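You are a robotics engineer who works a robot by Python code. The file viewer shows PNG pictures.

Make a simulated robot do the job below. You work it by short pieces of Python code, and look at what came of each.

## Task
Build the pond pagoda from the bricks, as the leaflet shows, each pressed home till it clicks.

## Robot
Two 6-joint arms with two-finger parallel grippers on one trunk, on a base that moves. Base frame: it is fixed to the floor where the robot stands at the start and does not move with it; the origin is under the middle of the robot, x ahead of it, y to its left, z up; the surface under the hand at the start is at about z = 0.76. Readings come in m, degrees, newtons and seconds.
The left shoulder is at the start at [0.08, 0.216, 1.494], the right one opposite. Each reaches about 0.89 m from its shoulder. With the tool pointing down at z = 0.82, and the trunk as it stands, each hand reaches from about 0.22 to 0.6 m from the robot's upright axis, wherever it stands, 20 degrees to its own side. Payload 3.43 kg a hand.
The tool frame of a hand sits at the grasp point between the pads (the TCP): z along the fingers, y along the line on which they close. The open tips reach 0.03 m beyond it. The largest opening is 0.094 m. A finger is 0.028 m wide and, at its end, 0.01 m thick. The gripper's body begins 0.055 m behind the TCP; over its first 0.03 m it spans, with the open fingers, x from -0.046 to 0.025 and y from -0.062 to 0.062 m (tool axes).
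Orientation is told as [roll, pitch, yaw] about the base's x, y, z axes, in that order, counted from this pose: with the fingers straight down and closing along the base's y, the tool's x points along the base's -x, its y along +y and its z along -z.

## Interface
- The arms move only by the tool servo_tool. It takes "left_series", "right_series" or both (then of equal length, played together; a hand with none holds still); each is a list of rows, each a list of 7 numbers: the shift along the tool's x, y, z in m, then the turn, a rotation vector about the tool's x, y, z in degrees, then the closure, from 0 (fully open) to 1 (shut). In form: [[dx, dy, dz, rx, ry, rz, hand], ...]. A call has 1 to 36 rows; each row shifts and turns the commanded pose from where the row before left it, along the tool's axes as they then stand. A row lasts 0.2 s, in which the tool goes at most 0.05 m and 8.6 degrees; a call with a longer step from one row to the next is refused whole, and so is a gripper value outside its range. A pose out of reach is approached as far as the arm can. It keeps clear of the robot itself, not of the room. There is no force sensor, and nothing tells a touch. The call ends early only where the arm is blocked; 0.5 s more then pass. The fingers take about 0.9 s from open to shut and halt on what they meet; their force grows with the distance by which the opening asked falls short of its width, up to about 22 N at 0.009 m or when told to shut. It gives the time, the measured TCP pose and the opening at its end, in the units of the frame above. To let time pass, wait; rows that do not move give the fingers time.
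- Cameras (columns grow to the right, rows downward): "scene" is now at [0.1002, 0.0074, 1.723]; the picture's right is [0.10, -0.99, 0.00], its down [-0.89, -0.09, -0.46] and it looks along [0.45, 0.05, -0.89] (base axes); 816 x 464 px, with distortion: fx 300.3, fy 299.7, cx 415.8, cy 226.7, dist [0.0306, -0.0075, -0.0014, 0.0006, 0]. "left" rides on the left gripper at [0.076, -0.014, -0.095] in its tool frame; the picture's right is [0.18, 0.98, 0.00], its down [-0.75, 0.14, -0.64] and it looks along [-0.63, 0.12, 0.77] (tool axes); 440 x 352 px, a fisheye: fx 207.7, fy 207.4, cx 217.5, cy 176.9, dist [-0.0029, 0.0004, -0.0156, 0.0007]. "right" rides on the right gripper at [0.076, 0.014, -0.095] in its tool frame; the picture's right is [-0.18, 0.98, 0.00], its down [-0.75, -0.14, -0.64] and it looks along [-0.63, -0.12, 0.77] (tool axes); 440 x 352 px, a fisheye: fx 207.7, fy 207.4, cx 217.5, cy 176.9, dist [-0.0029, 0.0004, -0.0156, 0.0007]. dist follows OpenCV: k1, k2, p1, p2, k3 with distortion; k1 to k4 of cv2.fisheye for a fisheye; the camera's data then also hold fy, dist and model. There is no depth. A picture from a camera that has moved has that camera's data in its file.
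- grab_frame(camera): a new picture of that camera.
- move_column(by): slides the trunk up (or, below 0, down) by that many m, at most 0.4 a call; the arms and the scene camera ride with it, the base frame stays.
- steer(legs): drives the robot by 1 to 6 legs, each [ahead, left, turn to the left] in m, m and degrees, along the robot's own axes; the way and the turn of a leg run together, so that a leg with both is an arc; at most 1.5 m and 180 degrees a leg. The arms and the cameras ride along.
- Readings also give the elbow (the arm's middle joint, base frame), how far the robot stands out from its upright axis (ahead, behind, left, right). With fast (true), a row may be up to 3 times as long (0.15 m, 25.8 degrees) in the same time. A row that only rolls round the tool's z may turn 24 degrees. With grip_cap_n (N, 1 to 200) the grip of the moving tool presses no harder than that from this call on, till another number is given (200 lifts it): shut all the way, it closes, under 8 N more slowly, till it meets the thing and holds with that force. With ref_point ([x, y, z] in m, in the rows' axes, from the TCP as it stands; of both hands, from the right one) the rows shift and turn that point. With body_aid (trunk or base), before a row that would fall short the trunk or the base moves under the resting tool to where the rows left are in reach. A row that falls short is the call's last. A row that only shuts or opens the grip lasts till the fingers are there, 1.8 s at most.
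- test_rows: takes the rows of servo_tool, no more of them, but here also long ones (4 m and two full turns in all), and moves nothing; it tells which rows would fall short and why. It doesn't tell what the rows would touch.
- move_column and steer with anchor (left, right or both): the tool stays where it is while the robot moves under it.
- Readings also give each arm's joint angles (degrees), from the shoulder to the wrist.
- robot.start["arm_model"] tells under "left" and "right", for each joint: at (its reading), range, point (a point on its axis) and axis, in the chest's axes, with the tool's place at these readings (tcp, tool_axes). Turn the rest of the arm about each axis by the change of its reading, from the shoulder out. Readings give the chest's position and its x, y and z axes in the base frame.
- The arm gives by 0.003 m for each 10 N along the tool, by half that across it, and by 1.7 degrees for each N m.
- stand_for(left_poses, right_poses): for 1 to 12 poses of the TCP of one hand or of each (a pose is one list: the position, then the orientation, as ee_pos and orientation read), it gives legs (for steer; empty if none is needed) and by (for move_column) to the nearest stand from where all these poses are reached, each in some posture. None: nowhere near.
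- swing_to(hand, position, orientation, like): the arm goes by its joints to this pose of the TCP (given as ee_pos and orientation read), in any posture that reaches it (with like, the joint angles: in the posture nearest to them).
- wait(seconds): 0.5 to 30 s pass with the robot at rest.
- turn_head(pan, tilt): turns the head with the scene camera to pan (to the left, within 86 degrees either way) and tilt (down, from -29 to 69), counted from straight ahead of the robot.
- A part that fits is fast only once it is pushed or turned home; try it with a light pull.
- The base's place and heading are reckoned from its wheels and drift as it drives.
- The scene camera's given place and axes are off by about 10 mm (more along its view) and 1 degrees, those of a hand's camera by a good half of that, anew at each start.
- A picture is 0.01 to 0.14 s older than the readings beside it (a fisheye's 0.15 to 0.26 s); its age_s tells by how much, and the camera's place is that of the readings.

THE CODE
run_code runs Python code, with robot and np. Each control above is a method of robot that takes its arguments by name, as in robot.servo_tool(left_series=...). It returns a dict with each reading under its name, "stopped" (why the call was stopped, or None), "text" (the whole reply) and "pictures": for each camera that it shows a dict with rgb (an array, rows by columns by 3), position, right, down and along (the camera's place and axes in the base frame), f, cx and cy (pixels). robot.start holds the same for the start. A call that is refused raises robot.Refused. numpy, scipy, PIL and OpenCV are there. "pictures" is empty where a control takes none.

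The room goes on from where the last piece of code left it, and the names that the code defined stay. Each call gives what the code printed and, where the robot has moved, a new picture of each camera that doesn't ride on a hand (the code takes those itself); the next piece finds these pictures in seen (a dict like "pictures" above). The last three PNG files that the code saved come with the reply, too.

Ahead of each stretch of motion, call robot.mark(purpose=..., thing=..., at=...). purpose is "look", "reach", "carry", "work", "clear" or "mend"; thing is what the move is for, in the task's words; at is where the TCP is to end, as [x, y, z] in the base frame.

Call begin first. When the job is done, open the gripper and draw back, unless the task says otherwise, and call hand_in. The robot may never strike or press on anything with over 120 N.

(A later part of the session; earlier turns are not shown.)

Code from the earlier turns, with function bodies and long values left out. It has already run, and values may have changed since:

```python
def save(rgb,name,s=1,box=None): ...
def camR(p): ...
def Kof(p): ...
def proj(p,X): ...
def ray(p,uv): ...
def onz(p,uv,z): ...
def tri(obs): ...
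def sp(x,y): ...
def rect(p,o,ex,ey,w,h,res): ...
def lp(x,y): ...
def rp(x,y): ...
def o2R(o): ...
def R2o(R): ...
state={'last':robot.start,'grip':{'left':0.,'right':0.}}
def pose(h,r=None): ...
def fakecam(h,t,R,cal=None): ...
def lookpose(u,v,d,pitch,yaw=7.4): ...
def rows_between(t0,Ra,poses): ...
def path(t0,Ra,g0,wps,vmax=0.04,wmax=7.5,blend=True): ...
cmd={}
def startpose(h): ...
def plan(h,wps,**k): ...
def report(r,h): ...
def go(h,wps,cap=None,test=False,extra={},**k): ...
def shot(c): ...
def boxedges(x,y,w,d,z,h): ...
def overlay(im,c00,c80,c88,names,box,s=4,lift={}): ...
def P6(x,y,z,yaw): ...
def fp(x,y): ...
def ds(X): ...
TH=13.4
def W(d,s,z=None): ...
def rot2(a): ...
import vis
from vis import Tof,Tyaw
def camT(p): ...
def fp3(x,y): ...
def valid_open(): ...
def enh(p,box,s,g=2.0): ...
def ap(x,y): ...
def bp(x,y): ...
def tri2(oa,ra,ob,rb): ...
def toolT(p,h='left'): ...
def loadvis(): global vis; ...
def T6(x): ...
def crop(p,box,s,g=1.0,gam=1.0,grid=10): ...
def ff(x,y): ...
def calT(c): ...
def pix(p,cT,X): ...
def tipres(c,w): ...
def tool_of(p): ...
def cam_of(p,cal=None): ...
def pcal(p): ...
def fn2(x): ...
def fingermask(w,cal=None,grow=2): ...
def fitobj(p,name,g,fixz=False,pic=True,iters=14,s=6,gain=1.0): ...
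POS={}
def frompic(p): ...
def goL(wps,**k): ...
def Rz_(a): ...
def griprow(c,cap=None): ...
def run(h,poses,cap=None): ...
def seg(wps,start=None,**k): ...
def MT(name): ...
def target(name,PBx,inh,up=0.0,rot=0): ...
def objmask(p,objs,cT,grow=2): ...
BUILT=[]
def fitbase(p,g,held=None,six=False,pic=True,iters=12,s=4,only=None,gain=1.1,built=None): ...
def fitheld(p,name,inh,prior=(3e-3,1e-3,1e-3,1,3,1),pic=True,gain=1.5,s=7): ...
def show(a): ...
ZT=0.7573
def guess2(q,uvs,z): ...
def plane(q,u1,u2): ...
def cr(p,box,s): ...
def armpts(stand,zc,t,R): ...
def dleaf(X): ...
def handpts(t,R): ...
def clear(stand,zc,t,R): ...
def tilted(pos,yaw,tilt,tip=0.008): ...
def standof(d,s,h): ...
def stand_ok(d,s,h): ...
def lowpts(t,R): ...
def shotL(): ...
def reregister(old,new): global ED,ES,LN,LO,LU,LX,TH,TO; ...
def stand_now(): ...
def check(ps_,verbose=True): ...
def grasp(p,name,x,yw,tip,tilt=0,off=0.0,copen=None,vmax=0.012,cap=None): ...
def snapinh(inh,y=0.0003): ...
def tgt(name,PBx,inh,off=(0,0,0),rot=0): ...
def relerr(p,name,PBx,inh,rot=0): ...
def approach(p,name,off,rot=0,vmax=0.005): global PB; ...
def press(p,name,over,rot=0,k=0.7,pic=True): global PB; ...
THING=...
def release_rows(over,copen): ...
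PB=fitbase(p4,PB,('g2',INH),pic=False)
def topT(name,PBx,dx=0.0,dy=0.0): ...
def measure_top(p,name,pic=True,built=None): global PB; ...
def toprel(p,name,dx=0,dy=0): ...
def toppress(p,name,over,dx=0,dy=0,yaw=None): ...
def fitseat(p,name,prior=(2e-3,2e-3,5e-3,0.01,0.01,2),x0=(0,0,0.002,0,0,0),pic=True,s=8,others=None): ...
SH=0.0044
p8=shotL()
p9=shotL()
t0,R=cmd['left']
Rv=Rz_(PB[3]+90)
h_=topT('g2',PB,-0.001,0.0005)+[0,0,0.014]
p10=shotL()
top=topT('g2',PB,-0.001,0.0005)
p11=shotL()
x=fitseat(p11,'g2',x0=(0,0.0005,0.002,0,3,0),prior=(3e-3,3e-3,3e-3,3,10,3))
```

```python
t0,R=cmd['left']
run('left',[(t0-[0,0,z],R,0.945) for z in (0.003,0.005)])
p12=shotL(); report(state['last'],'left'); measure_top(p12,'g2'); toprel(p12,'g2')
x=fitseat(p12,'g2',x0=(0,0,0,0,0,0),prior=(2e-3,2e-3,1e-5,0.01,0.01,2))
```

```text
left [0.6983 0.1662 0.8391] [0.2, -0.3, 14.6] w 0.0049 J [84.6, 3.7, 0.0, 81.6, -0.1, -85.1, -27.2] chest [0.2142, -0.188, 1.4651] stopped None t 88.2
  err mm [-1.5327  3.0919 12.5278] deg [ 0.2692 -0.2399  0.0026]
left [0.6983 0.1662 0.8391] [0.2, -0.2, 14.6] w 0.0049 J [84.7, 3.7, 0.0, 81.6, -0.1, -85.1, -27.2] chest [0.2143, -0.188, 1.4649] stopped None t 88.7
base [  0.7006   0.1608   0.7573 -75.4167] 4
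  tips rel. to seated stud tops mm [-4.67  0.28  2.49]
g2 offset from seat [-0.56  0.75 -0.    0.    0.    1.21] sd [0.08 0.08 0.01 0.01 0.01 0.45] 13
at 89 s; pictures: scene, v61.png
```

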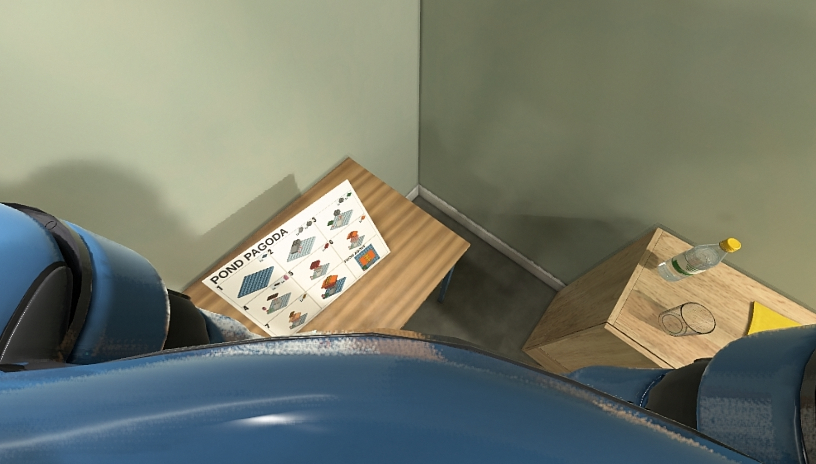

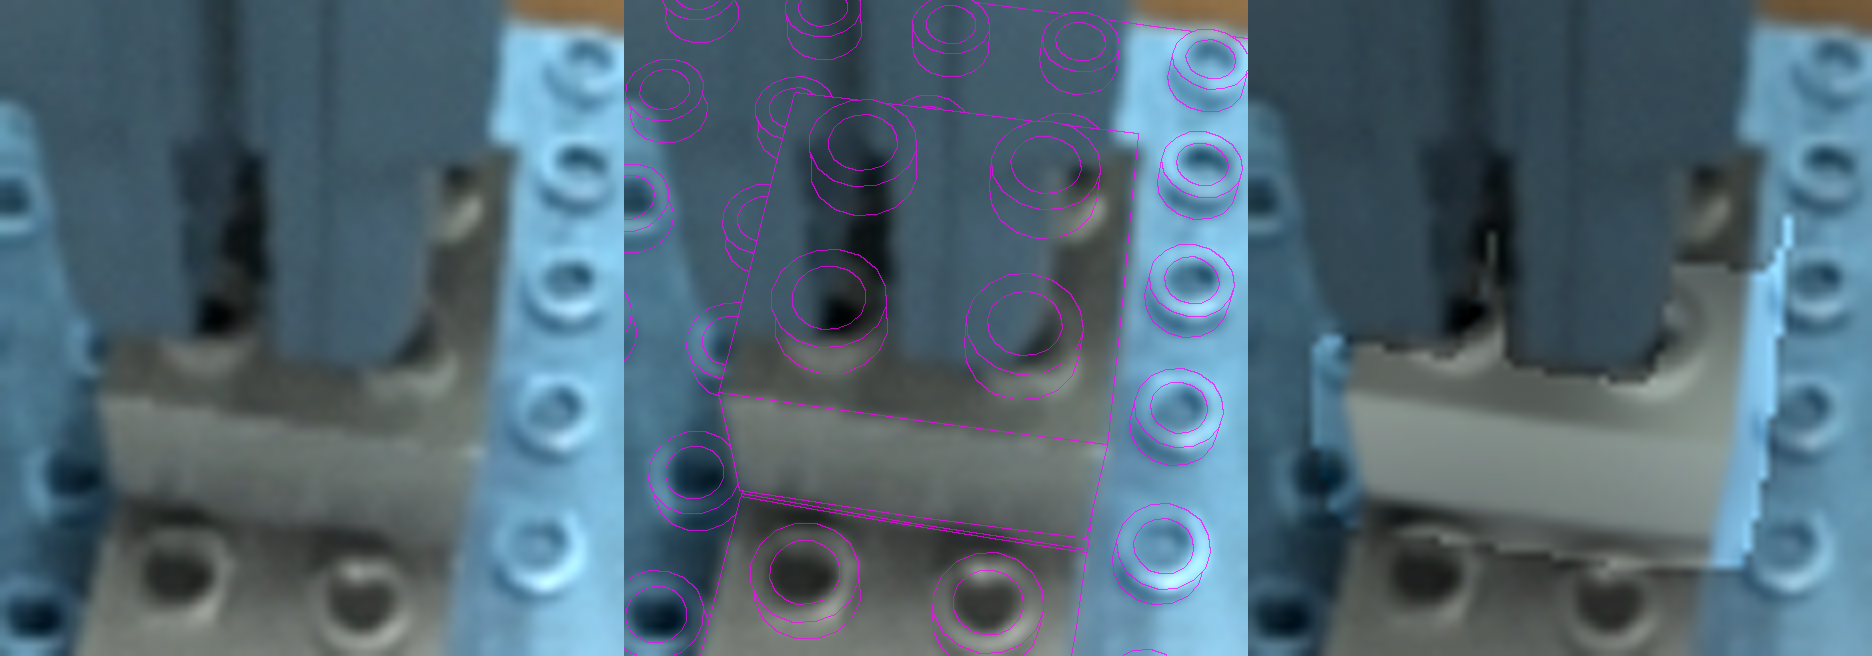

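```python
TIPX=0.0025
t0,R=cmd['left']; Rv=Rz_(PB[3]+90)
robot.mark(purpose='clear',thing=THING['g2'],at=[float(v) for v in W(0.315,0.155,0.875)])
t1=t0+[0,0,0.014]
ps_=[(t0+[0,0,0.007],R,0.945),(t1,R,0.945)]+seg([(t1+[0,0,0.018],R,0.94),(W(0.315,0.155,0.875),Rv,0.42)],start=(t1,R,0.945),vmax=0.025)
run('left',ps_); pa=shotL(); PBa=measure_top(pa,'g2').copy()
x=fitseat(pa,'g2',x0=np.zeros(6),prior=(2e-3,2e-3,2e-3,0.01,0.01,2)); x=fitseat(pa,'g2',x0=np.zeros(6),prior=(1e-3,1e-6,3e-3,0.01,2,1),pic=False)
show(crop(pa,(130,110,320,280),7,1.3,0.9))
tp=Tyaw(*PBa)
for h in (-5,-10,-15,-20):
    st=standof(-0.169,0.367,h); print(h,np.round(stand_ok(-0.169,0.367,h),3))
    for zc in (1.34,1.37,1.40):
        out=[]
        for nm,t,R in [('or1',*tilted(POS['or1'],POS['or1'][3]+90,0,0.008)),('red2',*tilted(POS['red2'],POS['red2'][3]-90,27,0.008)),('brown^',np.r_[POS['brown'][:2],0.85],Rv),('mid',W(0.28,0.18,0.89),Rv),('top',np.r_[PBa[:2],0.905],Rv)]:
            a=clear(st,zc,t,R); out.append((nm,)+((round(a['j4']),round(a['j6']),round(a['leaf'],3)) if a else ('--',)))
        print('  ',zc,[(o[0],*map(lambda v:v if isinstance(v,str) else float(v),o[1:])) for o in out])
```

```text
left [0.6258 0.1486 0.8743] [0.2, 0.0, 14.9] w 0.0544 J [91.3, -7.5, 0.0, 100.5, -0.2, -92.9, -33.5] chest [0.2169, -0.1853, 1.4639] stopped None t 90.6
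  err mm [-0.8192  0.8865 -0.7   ] deg [0.1934 0.0509 0.3167]
base [  0.7005   0.1596   0.7571 -75.5737] 11
g2 offset from seat [-0.36 -0.02 -0.22 -0.    0.   -0.68] sd [0.1  0.21 0.23 0.01 0.01 0.33] 13
g2 offset from seat [-0.32 -0.   -0.26 -0.    0.07 -0.64] sd [0.19 0.   0.13 0.01 0.51 0.38] 13
-5 [0.068 0.026]
   1.34 [('or1', '--'), ('red2', 36.0, 72.0, 0.045), ('brown^', 133.0, 107.0, 0.14), ('mid', 115.0, 118.0, 0.072), ('top', 95.0, 115.0, 0.091)]
   1.37 [('or1', '--'), ('red2', '--'), ('brown^', 128.0, 101.0, 0.14), ('mid', 111.0, 112.0, 0.072), ('top', 91.0, 110.0, 0.091)]
   1.4 [('or1', '--'), ('red2', '--'), ('brown^', 122.0, 96.0, 0.14), ('mid', 107.0, 107.0, 0.072), ('top', 87.0, 105.0, 0.091)]
-10 [0.06  0.033]
   1.34 [('or1', 23.0, 72.0, 0.145), ('red2', 47.0, 76.0, 0.044), ('brown^', 135.0, 106.0, 0.14), ('mid', 118.0, 118.0, 0.072), ('top', 99.0, 116.0, 0.091)]
   1.37 [('or1', '--'), ('red2', 35.0, 69.0, 0.044), ('brown^', 129.0, 100.0, 0.14), ('mid', 114.0, 113.0, 0.072), ('top', 95.0, 111.0, 0.091)]
   1.4 [('or1', '--'), ('red2', '--'), ('brown^', 124.0, 95.0, 0.14), ('mid', 110.0, 107.0, 0.072), ('top', 91.0, 106.0, 0.091)]
-15 [0.054 0.04 ]
   1.34 [('or1', 37.0, 79.0, 0.139), ('red2', 54.0, 80.0, 0.043), ('brown^', 136.0, 104.0, 0.14), ('mid', 121.0, 118.0, 0.072), ('top', 103.0, 117.0, 0.091)]
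   1.37 [('or1', 16.0, 66.0, 0.145), ('red2', 45.0, 73.0, 0.043), ('brown^', 131.0, 98.0, 0.14), ('mid', 117.0, 113.0, 0.072), ('top', 99.0, 112.0, 0.091)]
   1.4 [('or1', '--'), ('red2', 32.0, 65.0, 0.043), ('brown^', 126.0, 93.0, 0.14), ('mid', 113.0, 107.0, 0.072), ('top', 95.0, 107.0, 0.091)]
-20 [0.048 0.052]
   1.34 [('or1', 46.0, 83.0, 0.133), ('red2', 60.0, 82.0, 0.041), ('brown^', 138.0, 103.0, 0.14), ('mid', 124.0, 119.0, 0.072), ('top', 106.0, 118.0, 0.091)]
   1.37 [('or1', 34.0, 75.0, 0.137), ('red2', 53.0, 77.0, 0.041), ('brown^', 132.0, 97.0, 0.14), ('mid', 120.0, 113.0, 0.072), ('top', 102.0, 113.0, 0.091)]
   1.4 [('or1', '--'), ('red2', 42.0, 70.0, 0.041), ('brown^', 127.0, 92.0, 0.14), ('mid', 115.0, 107.0, 0.072), ('top', 98.0, 108.0, 0.091)]
at 91 s; pictures: scene, v62.png, v63.png
```

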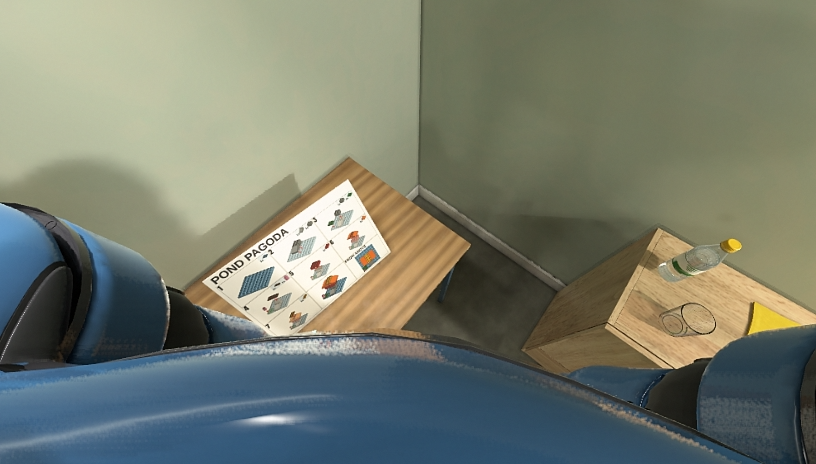

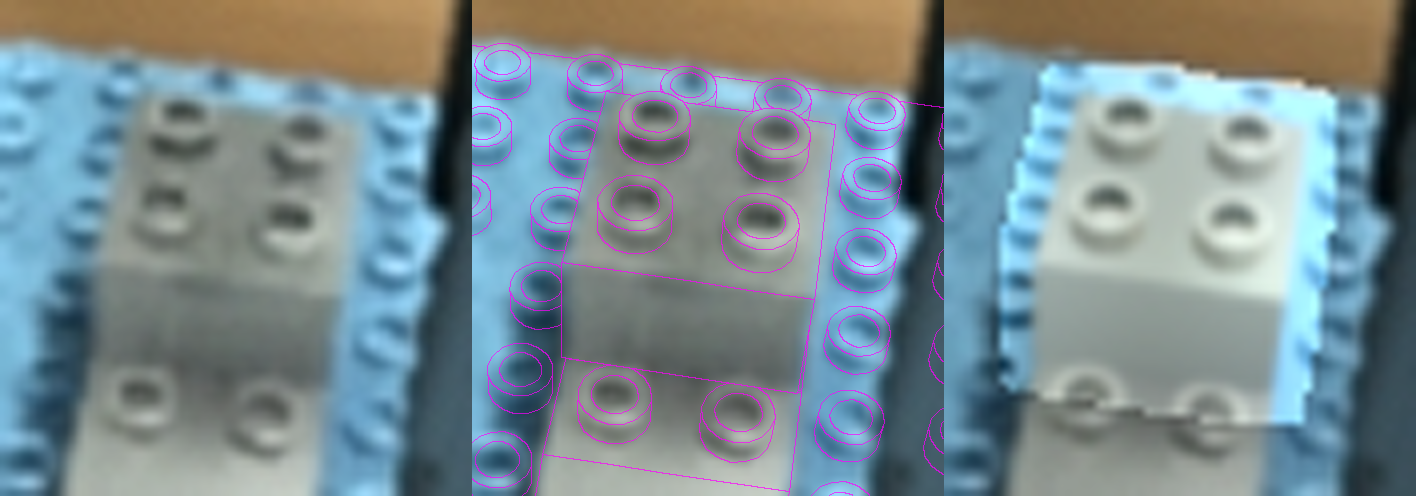

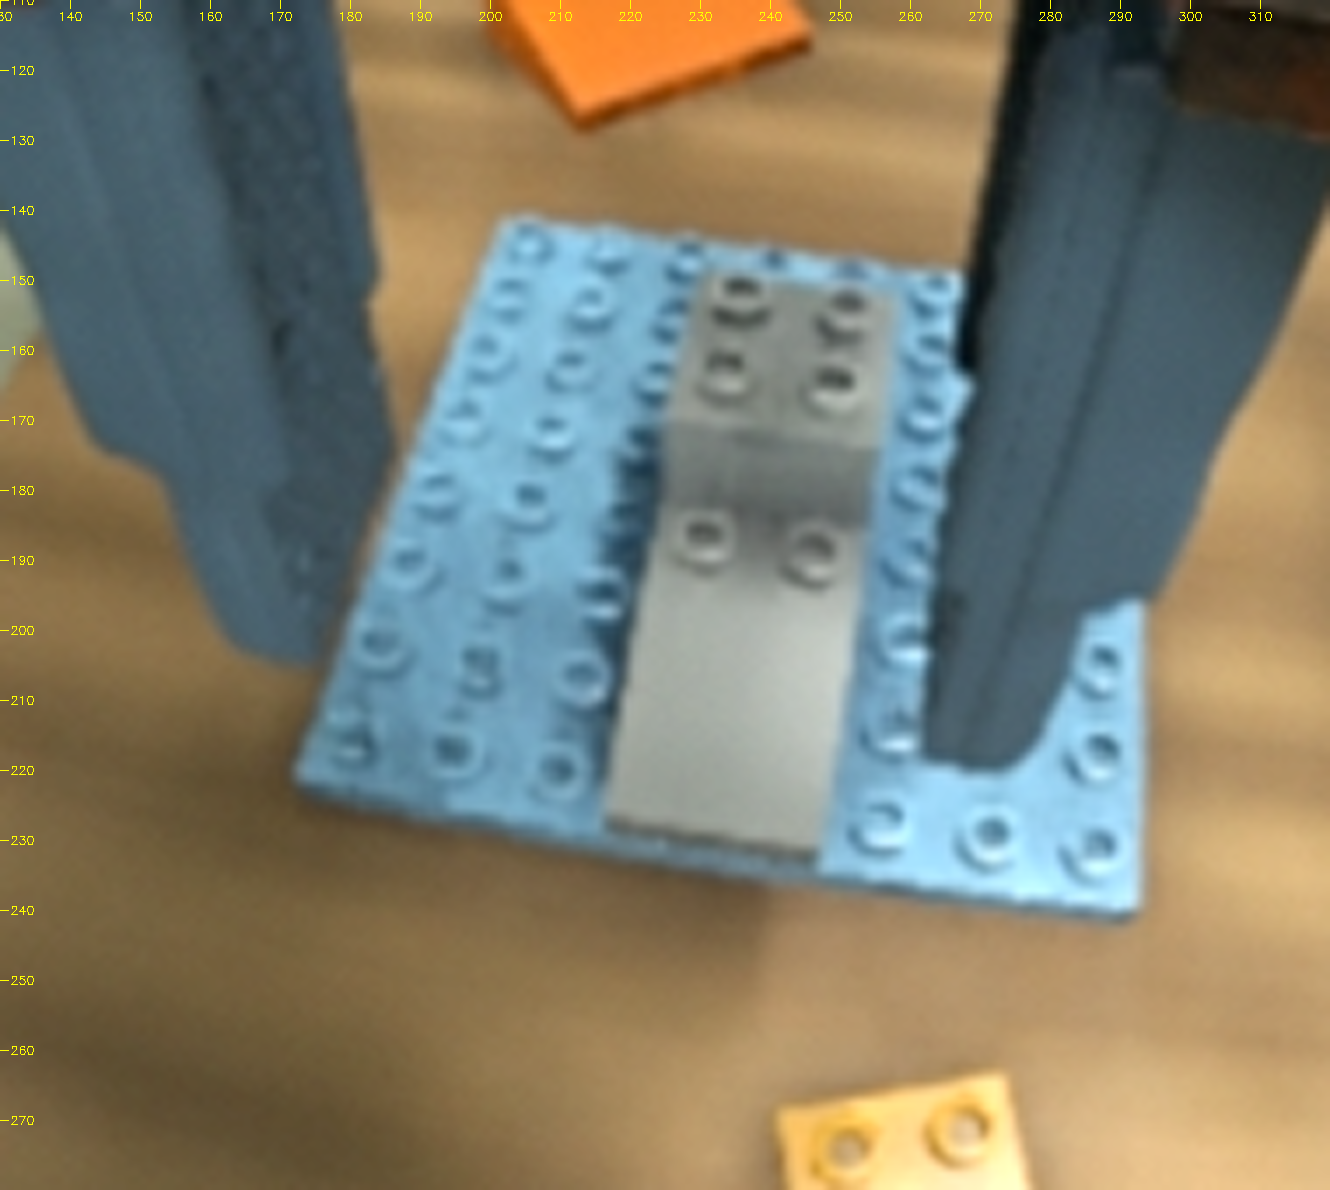

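```python
robot.mark(purpose='reach',thing=THING['green'],at=[float(POS['green'][0]),float(POS['green'][1]),0.793])
r=robot.steer(legs=[[0.0,0.0,38.5]],anchor='left'); state['last']=r; cmd.pop('left',None); report(r,'left'); print(r['robot x, y, heading'])
pb2=shotL()
Tg=tool_of(pb2)@np.linalg.inv(tool_of(pa))@Tyaw(*PBa); g0=[Tg[0,3],Tg[1,3],ZT,np.degrees(np.arctan2(Tg[1,0],Tg[0,0]))]
cT=cam_of(pb2); fnb=lambda x:([('base',Tyaw(*x))]+[(n,Tyaw(*x)@MT(n)) for n in BUILT],cT)
f=vis.fit(pb2,fnb,g0,[6e-4,6e-4,1e-3,0.6],valid=fingermask(0.0544),iters=8,sig=1.5,prior=[1,1,1e-3,100]); print(g0,f['x'])
PB=fitbase(pb2,f['x'],iters=12,s=6); reregister(PBa,PB)
print('pred',POS['yel']); POS['yel']=fitobj(pb2,'yel',POS['yel'],fixz=True,pic=False)
st,zc=stand_now(); print(ds(np.array(st)),st[2]-TH)
show(crop(pb2,(0,0,440,352),3,grid=20))
```

```text
left [0.6385 0.136  0.8743] [0.2, 0.3, 13.1] w 0.0544 J [26.2, -2.7, 0.0, 95.5, -0.2, -93.0, -6.9] chest [0.2168, -0.1854, 1.4639] stopped None t 96.8
[0.2199, -0.1889, -6.2]
[np.float64(0.7122893510009256), np.float64(0.1447465133120307), 0.7573, np.float64(-77.37771511461224)] [  0.7084   0.149    0.7578 -77.0156]
base [  0.7085   0.1491   0.7577 -76.8879] sd [0.0514 0.0335 0.0768 0.033 ] rms 29.8 7
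pred [  0.5944   0.0796   0.7573 -59.0612]
yel [  0.5952   0.0816   0.7573 -58.9786] sd [0.031  0.0281 0.01   0.0639] rms 35.6 4
[[-0.1693  0.3673]] -20.36871037305105
at 97 s; pictures: scene, v64.png, v65.png
```

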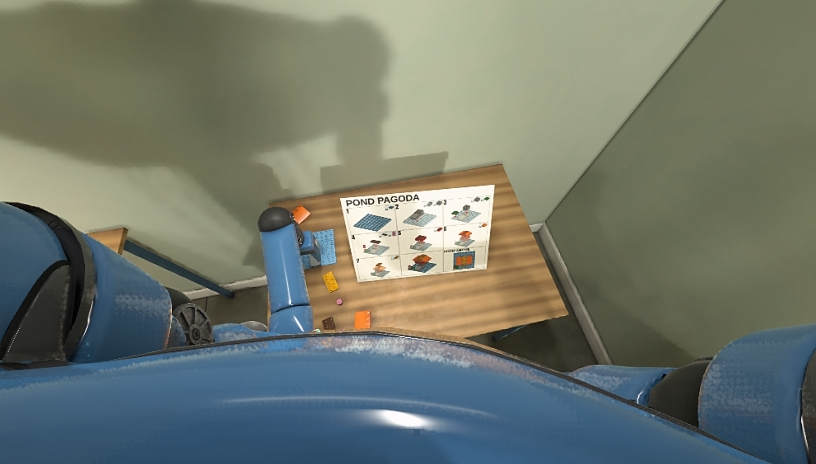

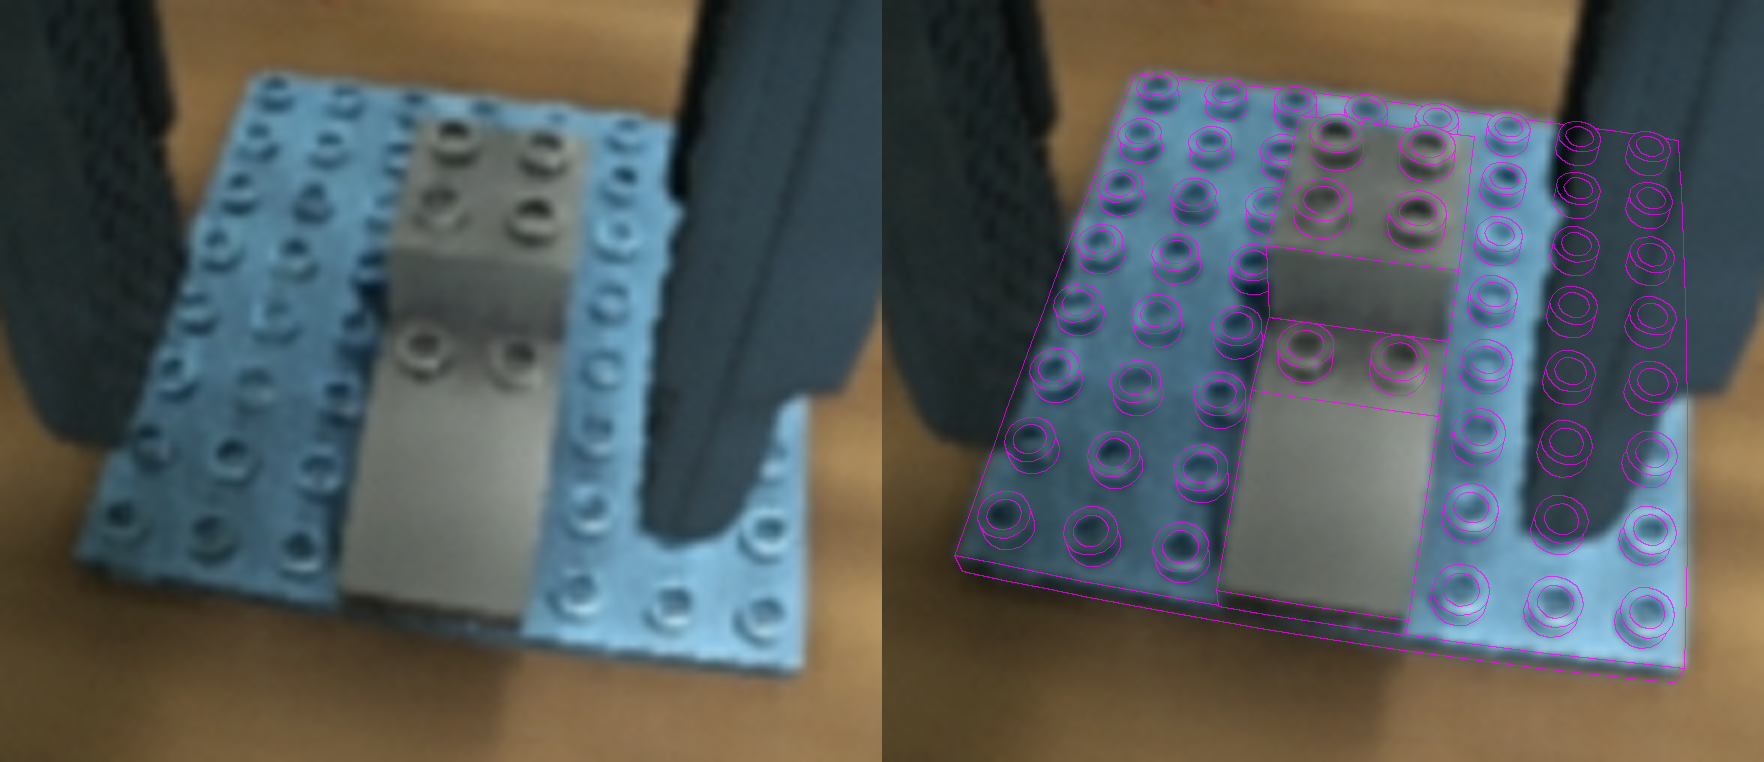

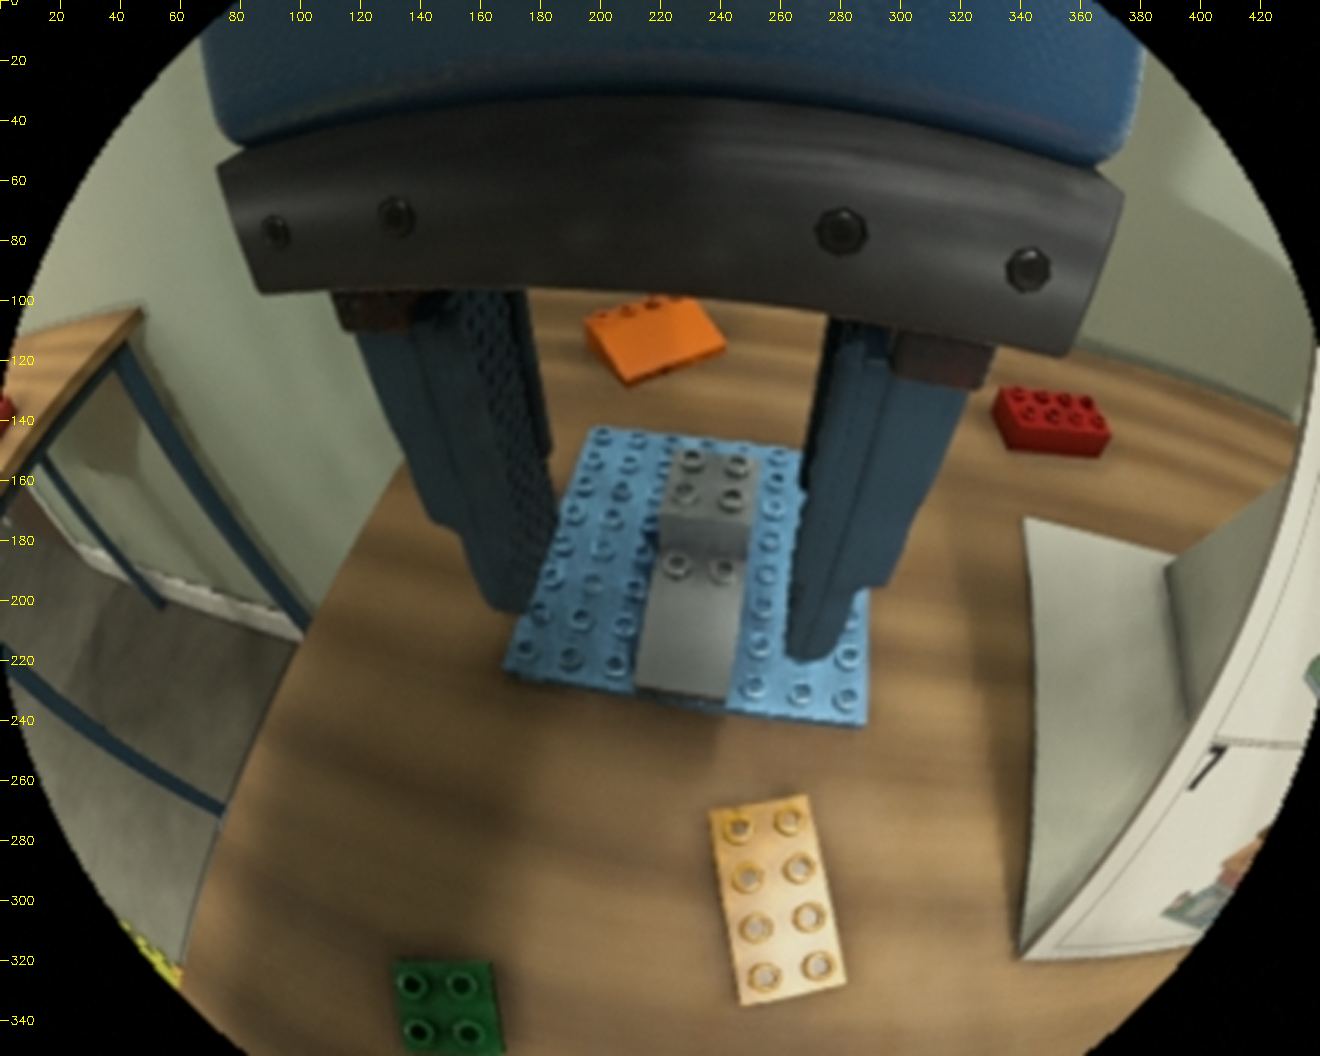

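```python
POS['green']=fitobj(pb2,'green',POS['green'],fixz=True,pic=False)
yw=POS['green'][3]+90; g,R=tilted(POS['green'],yw,0,0.0052); frompic(pb2)
ps_=seg([(g+[0.012,0,0.05],Rz_(yw-2),0.45),(g+[0,0,0.025],R,0.45)],vmax=0.03)
if check(ps_):
    robot.mark(purpose='reach',thing=THING['green'],at=[float(v) for v in g])
    run('left',ps_); pg=shotL(); xg=fitobj(pg,'green',POS['green'],fixz=True); fitobj(pg,'green',xg,pic=False); show(crop(pg,(0,0,440,352),3,1.2,grid=20))
```

```text
green [  0.5191   0.1555   0.758  -56.3422] sd [0.0609 0.0586 0.01   0.2029] rms 9.2 10
6 rows {'leaf': 0.097, 'wall': 0.264, 'j4': 96.902, 'j6': 92.426, 'j1': 40.284} left hand would fall short: row 5, 6 (row 5: the arm would meet the robot's body; short by 0.016 m and 2.0 degrees; no clear posture reaches the last pose from here; it does with the base 0.0 m ahead and 0.1 to the left; it does with the tool turned by [-15.0, 3.0, 0.0] degrees about the base axes; with body_aid the robot looks for a place from which the rows are in reach)
at 97 s; pictures: scene
```

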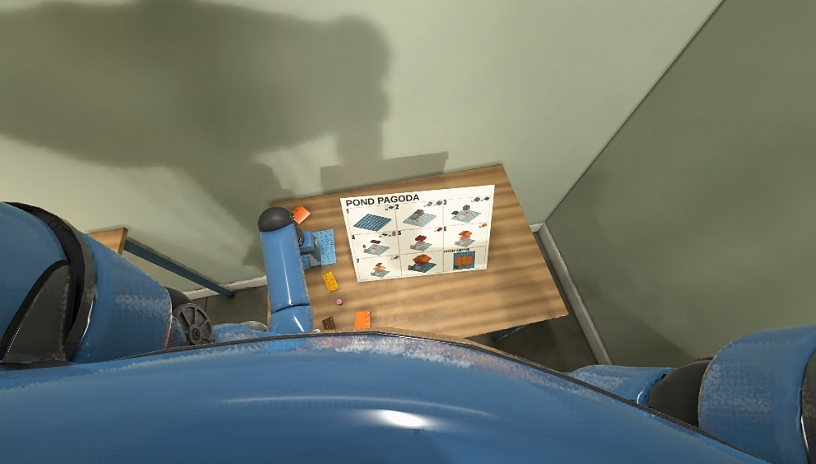

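```python
st,zc=stand_now(); Sh=np.array(st[:2])+rot2(st[2])@[0.0797,0.2156]; t0,Ra=startpose('left')
lim={}
for j1 in (-40,-25,-10,0,10,20,30,40,55):
    az=j1+st[2]; rs=np.arange(0.36,0.09,-0.015); R=Rz_(az)
    ps_=[(np.r_[Sh+rot2(az)@[r_,0],0.82],R,0.45) for r_ in rs]
    tx=robot.test_rows(left_series=rows_between(t0,Ra,ps_))['text']
    import re
    m=re.search(r'row (\d+)',tx); k=int(m.group(1))-1 if m and 'every row' not in tx else len(rs)
    a=armpts(st,zc,*ps_[k-1][:2]); lim[j1]=a['j2']; print(j1,'last ok r %.3f j2 %.1f'%(rs[k-1],a['j2']),tx[:110] if k<len(rs) else '')
```

```text
-40 last ok r 0.090 j2 -39.1 
-25 last ok r 0.090 j2 -39.1 
-10 last ok r 0.090 j2 -39.1 
0 last ok r 0.090 j2 -39.1 
10 last ok r 0.090 j2 -39.1 
20 last ok r 0.195 j2 -23.6 left hand would fall short: row 13, 14, 15, 16, 17, 18, 19 (row 13: the arm would meet the robot's body; short
30 last ok r 0.240 j2 -16.8 left hand would fall short: row 10, 11, 12, 13, 14, 15, 16, 17, 18, 19 (row 10: the arm would meet the robot's
40 last ok r 0.255 j2 -14.5 left hand would fall short: row 9, 10, 11, 12, 13, 14, 15, 16, 17, 18, 19 (row 9: the arm would meet the robot
55 last ok r 0.270 j2 -12.2 left hand would fall short: row 8, 9, 10, 11, 12, 13, 14, 15, 16, 17, 18, 19 (row 8: the arm would meet the ro
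at 97 s; pictures: scene
```

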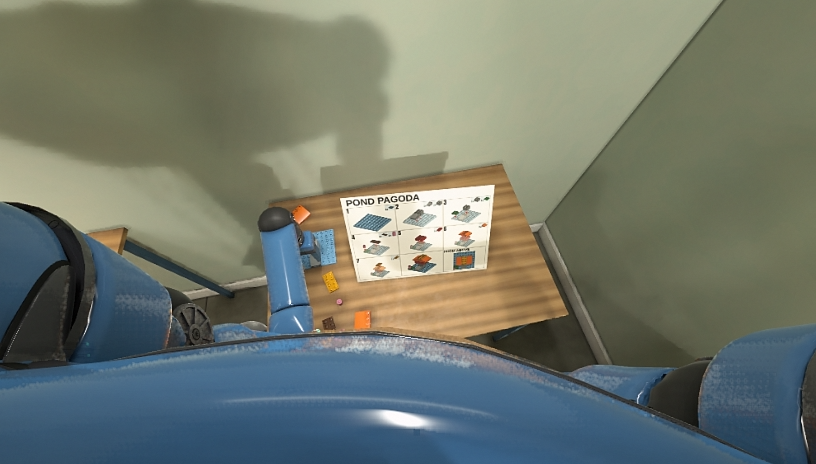

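```python
def inward(a): return -0.3643*np.sin(np.radians(a['j2']+5.84))*np.sin(np.radians(a['j1']))
Rv=Rz_(13)
near=[np.r_[POS[k][:2],z] for k in ('green','brown','pink','red','or2','yel') for z in (0.792,0.84)]
res=[]
for h in range(-20,21,5):
  for d in np.arange(-0.26,-0.135,0.01):
    for s_ in np.arange(0.34,0.52,0.01):
        so=stand_ok(d,s_,h)
        if so[0]<0.04 or so[1]<0.035: continue
        st=standof(d,s_,h); A=[armpts(st,1.464,t,Rv) for t in near]+[armpts(st,1.464,np.r_[PB[:2],0.80],Rv)]
        if any(a is None for a in A): continue
        inw=max(inward(a) if a['j1']>0 else 0 for a in A[:-1])
        zs=[]
        for zc in np.arange(1.22,1.42,0.01):
            a=clear(st,zc,*tilted(POS['or1'],POS['or1'][3]+90,0,0.009)); b=clear(st,zc,*tilted(POS['red2'],POS['red2'][3]-90,27,0.009))
            if a and b and a['j4']>27 and b['j4']>27: zs.append(zc)
        if zs and inw<0.03: res.append((round(max(zs),2),round(inw,3),h,round(d,2),round(s_,2),*np.round(so,3),round(A[-1]['j4'])))
res.sort(key=lambda r:(-r[0],r[1]))
for r_ in res[:14]: print([float(v) for v in r_])
```

```text
[1.23, 0.024, 5.0, -0.16, 0.4, 0.059, 0.035, 35.0]
[1.23, 0.026, 5.0, -0.16, 0.41, 0.059, 0.045, 35.0]
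[1.22, 0.028, 5.0, -0.16, 0.42, 0.059, 0.055, 35.0]
[1.22, 0.029, 5.0, -0.16, 0.43, 0.059, 0.064, 34.0]
at 97 s; pictures: none, as the robot has not moved
```

```python
res=[]
for h in range(-12,13,2):
  for d in np.arange(-0.2,-0.135,0.005):
    for s_ in np.arange(0.34,0.46,0.01):
        so=stand_ok(d,s_,h)
        if so[0]<0.04 or so[1]<0.03: continue
        st=standof(d,s_,h)
        A=[armpts(st,1.464,np.r_[POS[k][:2],z],Rv) for k in ('green','brown','pink') for z in (0.792,0.84)]
        if max(inward(a) if a['j1']>0 else 0 for a in A)>0.028: continue
        for zc in (1.31,1.33,1.35,1.37):
            b=clear(st,zc,*tilted(POS['red2'],POS['red2'][3]-90,27,0.009)); c=armpts(st,zc,np.r_[PB[:2],0.89],Rv)
            if not b or b['j4']<28 or c['j6']>113.5: continue
            t1=next((tl for tl in range(0,25,2) if (a:=armpts(st,zc,*tilted(POS['or1'],POS['or1'][3]+90,tl,0.009))) and a['j4']>28),99)
            def inw(tl):
                t,R=tilted(POS['red'],POS['red'][3],-tl,0.009); return max(inward(armpts(st,zc,t+[0,0,z],R)) for z in (0,0.035))
            t2=next((tl for tl in range(0,25,2) if inw(tl)<0.031),99)
            res.append((max(t1,t2),t1,t2,zc,h,round(d,3),round(s_,2),*np.round(so,3),round(c['j6'])))
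res.sort()
for r_ in res[:14]: print([float(v) for v in r_])
```

```text
[8.0, 8.0, 6.0, 1.33, 2.0, -0.15, 0.39, 0.054, 0.03, 113.0]
[8.0, 8.0, 6.0, 1.33, 4.0, -0.145, 0.4, 0.045, 0.035, 113.0]
[8.0, 8.0, 6.0, 1.33, 4.0, -0.14, 0.4, 0.04, 0.034, 113.0]
[8.0, 8.0, 8.0, 1.33, 0.0, -0.16, 0.39, 0.067, 0.036, 113.0]
[8.0, 8.0, 8.0, 1.33, 2.0, -0.15, 0.4, 0.054, 0.04, 113.0]
[8.0, 8.0, 8.0, 1.33, 2.0, -0.15, 0.41, 0.054, 0.05, 113.0]
[8.0, 8.0, 8.0, 1.33, 2.0, -0.15, 0.42, 0.054, 0.06, 113.0]
[8.0, 8.0, 8.0, 1.33, 2.0, -0.145, 0.45, 0.049, 0.088, 113.0]
[8.0, 8.0, 8.0, 1.33, 4.0, -0.14, 0.41, 0.04, 0.044, 113.0]
[8.0, 8.0, 8.0, 1.33, 4.0, -0.14, 0.42, 0.04, 0.054, 113.0]
[8.0, 8.0, 8.0, 1.33, 4.0, -0.14, 0.43, 0.04, 0.064, 113.0]
[8.0, 8.0, 8.0, 1.33, 4.0, -0.14, 0.44, 0.04, 0.074, 113.0]
[10.0, 8.0, 10.0, 1.33, -2.0, -0.165, 0.38, 0.069, 0.032, 113.0]
[10.0, 8.0, 10.0, 1.33, -2.0, -0.165, 0.39, 0.069, 0.042, 113.0]
at 97 s; pictures: none, as the robot has not moved
```

```python
def restand(d,s_,h,pa,PBa):
    global PB
    x,y,hd=state['last']['robot x, y, heading']; st,zc=stand_now(); th=TH+h-hd
    D=rot2(-hd)@(W(d,s_)-st[:2]); v=rot2(-th/2)@D/np.sinc(np.radians(th/2)/np.pi); legs=[[float(v[0]),float(v[1]),float(th)]]; print(legs)
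    r=robot.steer(legs=legs,anchor='left'); state['last']=r; cmd.pop('left',None); report(r,'left'); print(r['robot x, y, heading'])
    p=shotL(); Tg=tool_of(p)@np.linalg.inv(tool_of(pa))@Tyaw(*PBa); g0=[Tg[0,3],Tg[1,3],ZT,np.degrees(np.arctan2(Tg[1,0],Tg[0,0]))]
    cT=cam_of(p); fnb=lambda x:([('base',Tyaw(*x))]+[(n,Tyaw(*x)@MT(n)) for n in BUILT],cT)
    f=vis.fit(p,fnb,g0,[6e-4,6e-4,1e-3,0.6],valid=fingermask(p['read']['left_gripper_width']),iters=12,sig=1.5,prior=[1,1,1e-3,100]); print(g0,f['x'])
    PB=fitbase(p,f['x'],iters=12,s=6); reregister(PBa,PB); st,zc=stand_now(); print(ds(np.array(st)),st[2]-TH); return p
robot.mark(purpose='reach',thing=THING['green'],at=[float(POS['green'][0]),float(POS['green'][1]),0.793])
pb3=restand(-0.152,0.405,1.0,pb2,PB.copy())
POS['green']=fitobj(pb3,'green',POS['green'],fixz=True,pic=False)
```

```text
[[0.023507371355725802, -0.0344701562084848, 21.36871037305105]]
left [0.6425 0.1294 0.8746] [-0.1, 0.3, 12.2] w 0.0544 J [3.5, 6.3, 0.0, 85.1, 0.0, -91.7, -5.6] chest [0.2425, -0.2204, 1.4649] stopped None t 101.1
[0.2401, -0.2177, 14.3]
[np.float64(0.712572473284409), np.float64(0.14151838229784183), 0.7573, np.float64(-77.78765020768765)] [  0.7137   0.1412   0.757  -77.7092]
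base [  0.714    0.1412   0.7568 -77.6356] sd [0.0484 0.0322 0.0748 0.0269] rms 29.9 8
[[-0.1524  0.4038]] 0.8790107481705665
green [  0.5249   0.1503   0.758  -57.0647] sd [0.0554 0.0531 0.01   0.2041] rms 15.4 3
at 102 s; pictures: scene, v66.png
```

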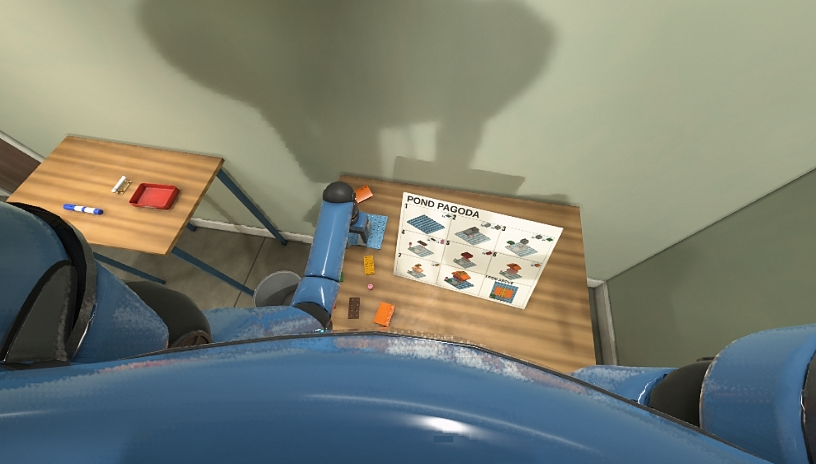

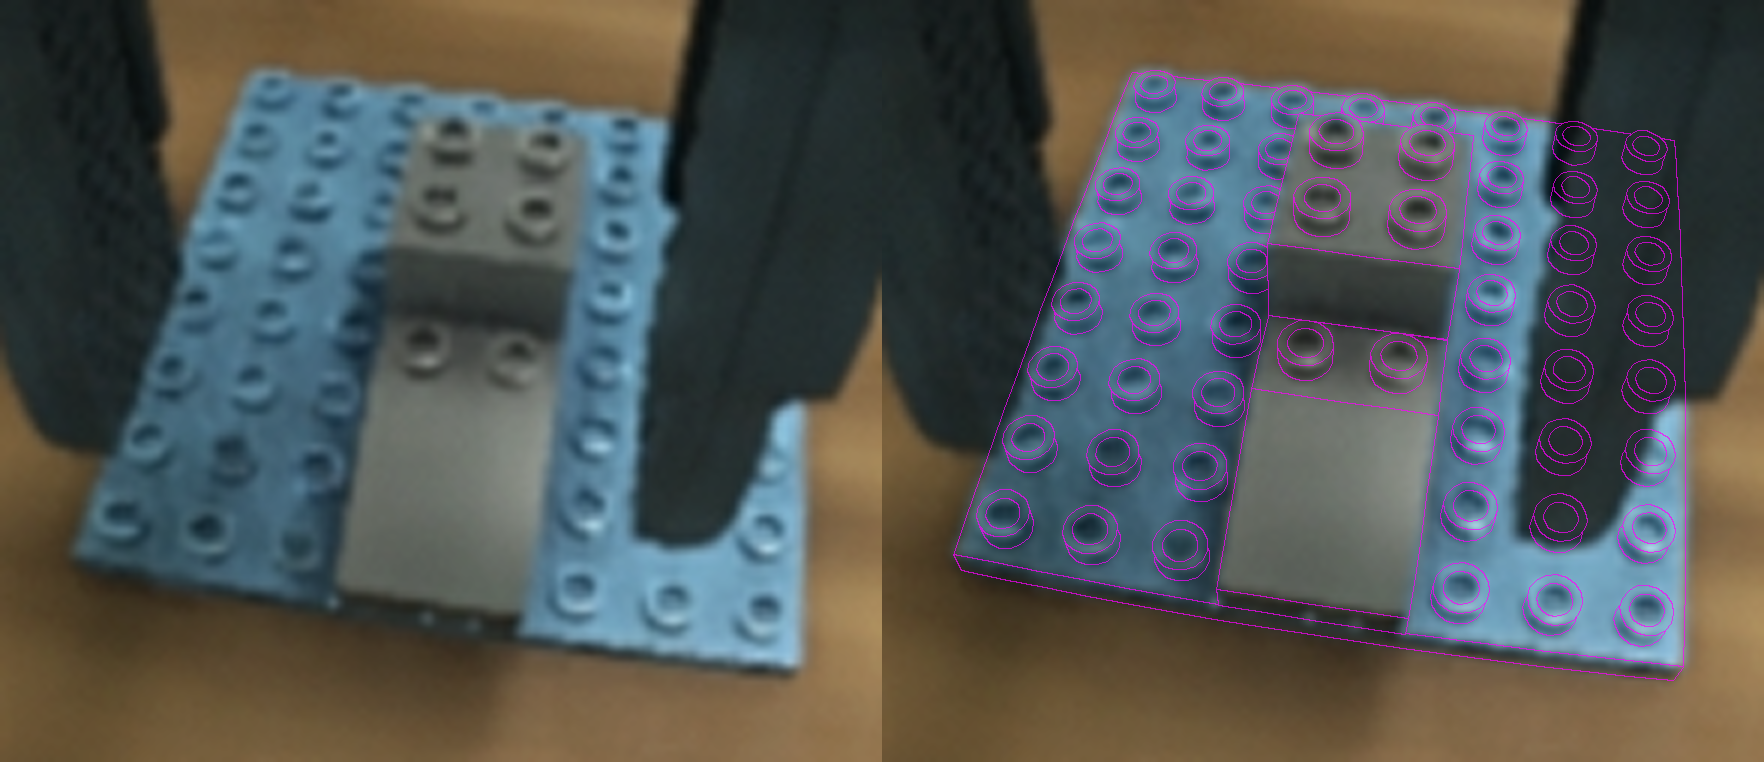

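```python
ZT=0.7577
for k in POS: POS[k][2]=ZT
yw=POS['green'][3]+90; g,R=tilted(POS['green'],yw,0,0.0052); frompic(pb3)
ps_=seg([(g+[0.012,0,0.05],Rz_(yw-2),0.45),(g+[0,0,0.025],R,0.45)],vmax=0.03)
if check(ps_):
    robot.mark(purpose='reach',thing=THING['green'],at=[float(v) for v in g])
    run('left',ps_); pg=shotL(); xg=fitobj(pg,'green',POS['green'],fixz=True); fitobj(pg,'green',xg,pic=False); show(crop(pg,(0,0,440,352),3,1.2,grid=20))
```

```text
6 rows {'leaf': 0.098, 'wall': 0.264, 'j4': 86.639, 'j6': 91.255, 'j1': 14.199} every row is in reach
left [0.5243 0.1519 0.8201] [0.0, 0.1, 33.1] w 0.0521 J [14.5, -8.3, 0.0, 91.3, 0.0, -83.1, 4.3] chest [0.2426, -0.2186, 1.4645] stopped None t 103.5
  err mm [-0.6306  1.6346  2.2   ] deg [-0.0545  0.0839  0.1647]
green [  0.5241   0.1512   0.7577 -56.9488] sd [0.0408 0.0451 0.01   0.1506] rms 12.7 9
green [  0.5248   0.152    0.7558 -56.7612] sd [0.0734 0.0851 0.1952 0.1566] rms 12.4 13
at 104 s; pictures: scene, v67.png, v68.png
```

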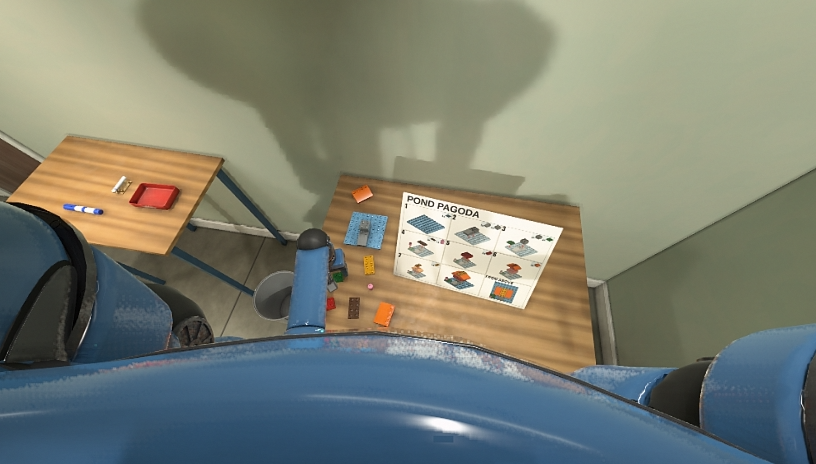

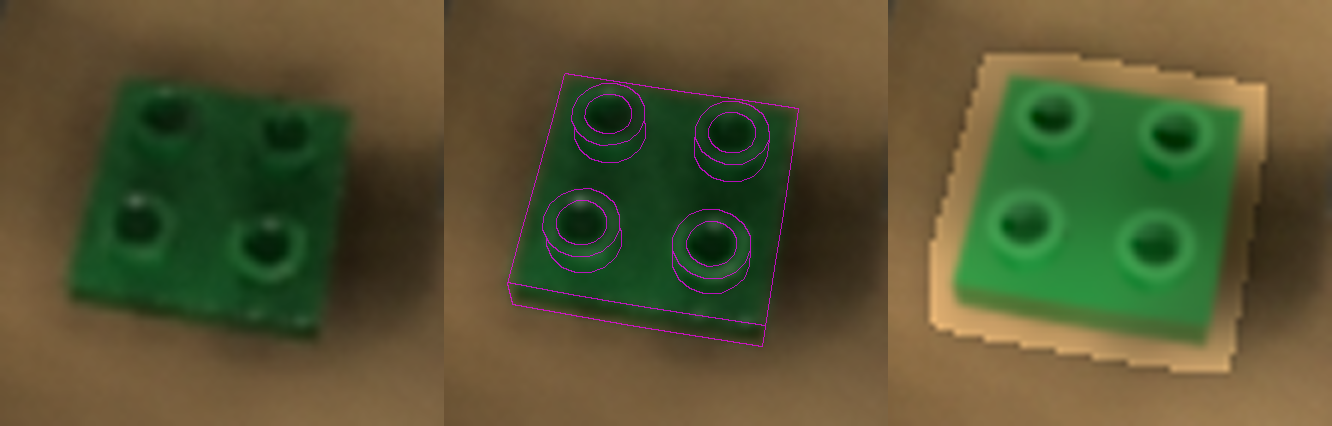

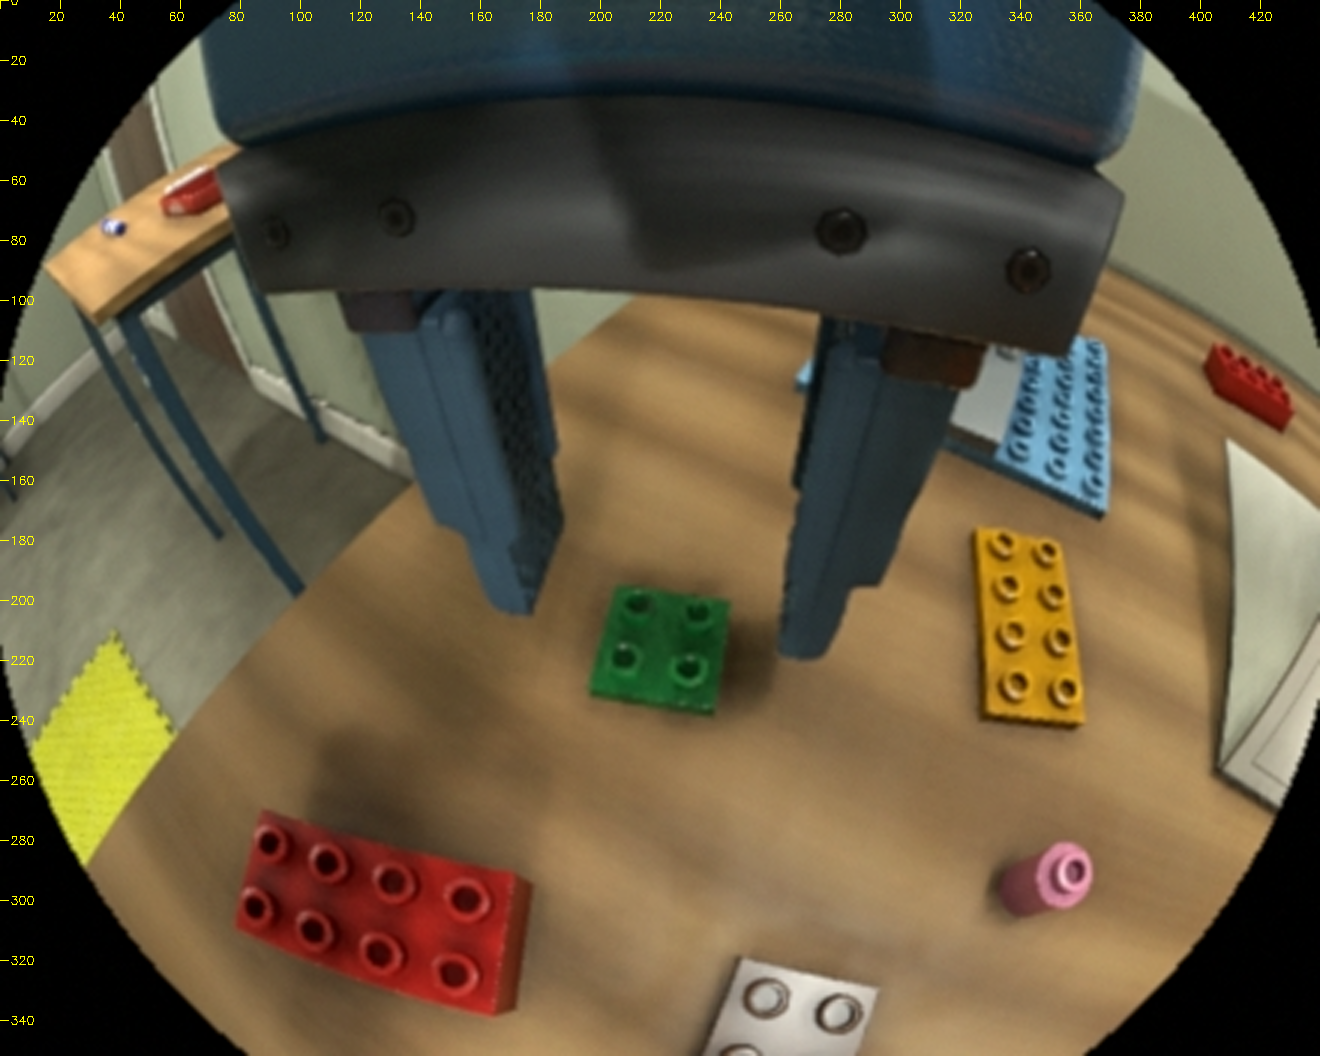

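```python
for k,nm in (('red','redL'),('yel','yel'),('pink','pink'),('brown','brown')):
    x=fitobj(pg,nm,POS[k],fixz=True,pic=False,iters=20); POS[k]=x
    if k in('red','yel'): fitobj(pg,nm,x,pic=(k=='yel'),iters=20)
print(tool_of(pg)[:3,3],pg['read']['left_ee_pos'],toolT(pg)[:3,3])
def fnp(x): vis.G['PL']=x[3]; return [('yel',Tyaw(x[0],x[1],ZT,x[2]))],cam_of(pg)
f=vis.fit(pg,fnp,[*POS['yel'][:2],POS['yel'][3],0.0064],[2e-4,2e-4,0.4,4e-4],valid=fingermask(0.052),iters=20,sig=0.7); print(f['x']); vis.G['PL']=0.0064
```

```text
redL [ 0.4278  0.145   0.7577 38.8471] sd [0.0225 0.0221 0.01   0.0601] rms 19.6 9
redL [ 0.4276  0.1452  0.757  38.8601] sd [0.0372 0.0371 0.1036 0.0591] rms 19.3 5
yel [  0.5992   0.0763   0.7577 -60.0909] sd [0.0265 0.0229 0.01   0.059 ] rms 25.4 3
yel [  0.5997   0.0762   0.7572 -60.1073] sd [0.072  0.0268 0.0941 0.0618] rms 25.3 6
pink [0.5327 0.038  0.7577 0.021 ] sd [0.0264 0.027  0.01   0.001 ] rms 22.4 5
brown [ 0.4561  0.059   0.7577 23.0915] sd [0.04   0.0594 0.01   0.1549] rms 47.1 19
[0.5248 0.1511 0.8198] [0.5245, 0.1519, 0.8202] [0.5251 0.1503 0.8194]
[  0.5997   0.0762 -60.0514   0.0059]
at 104 s; pictures: v69.png
```

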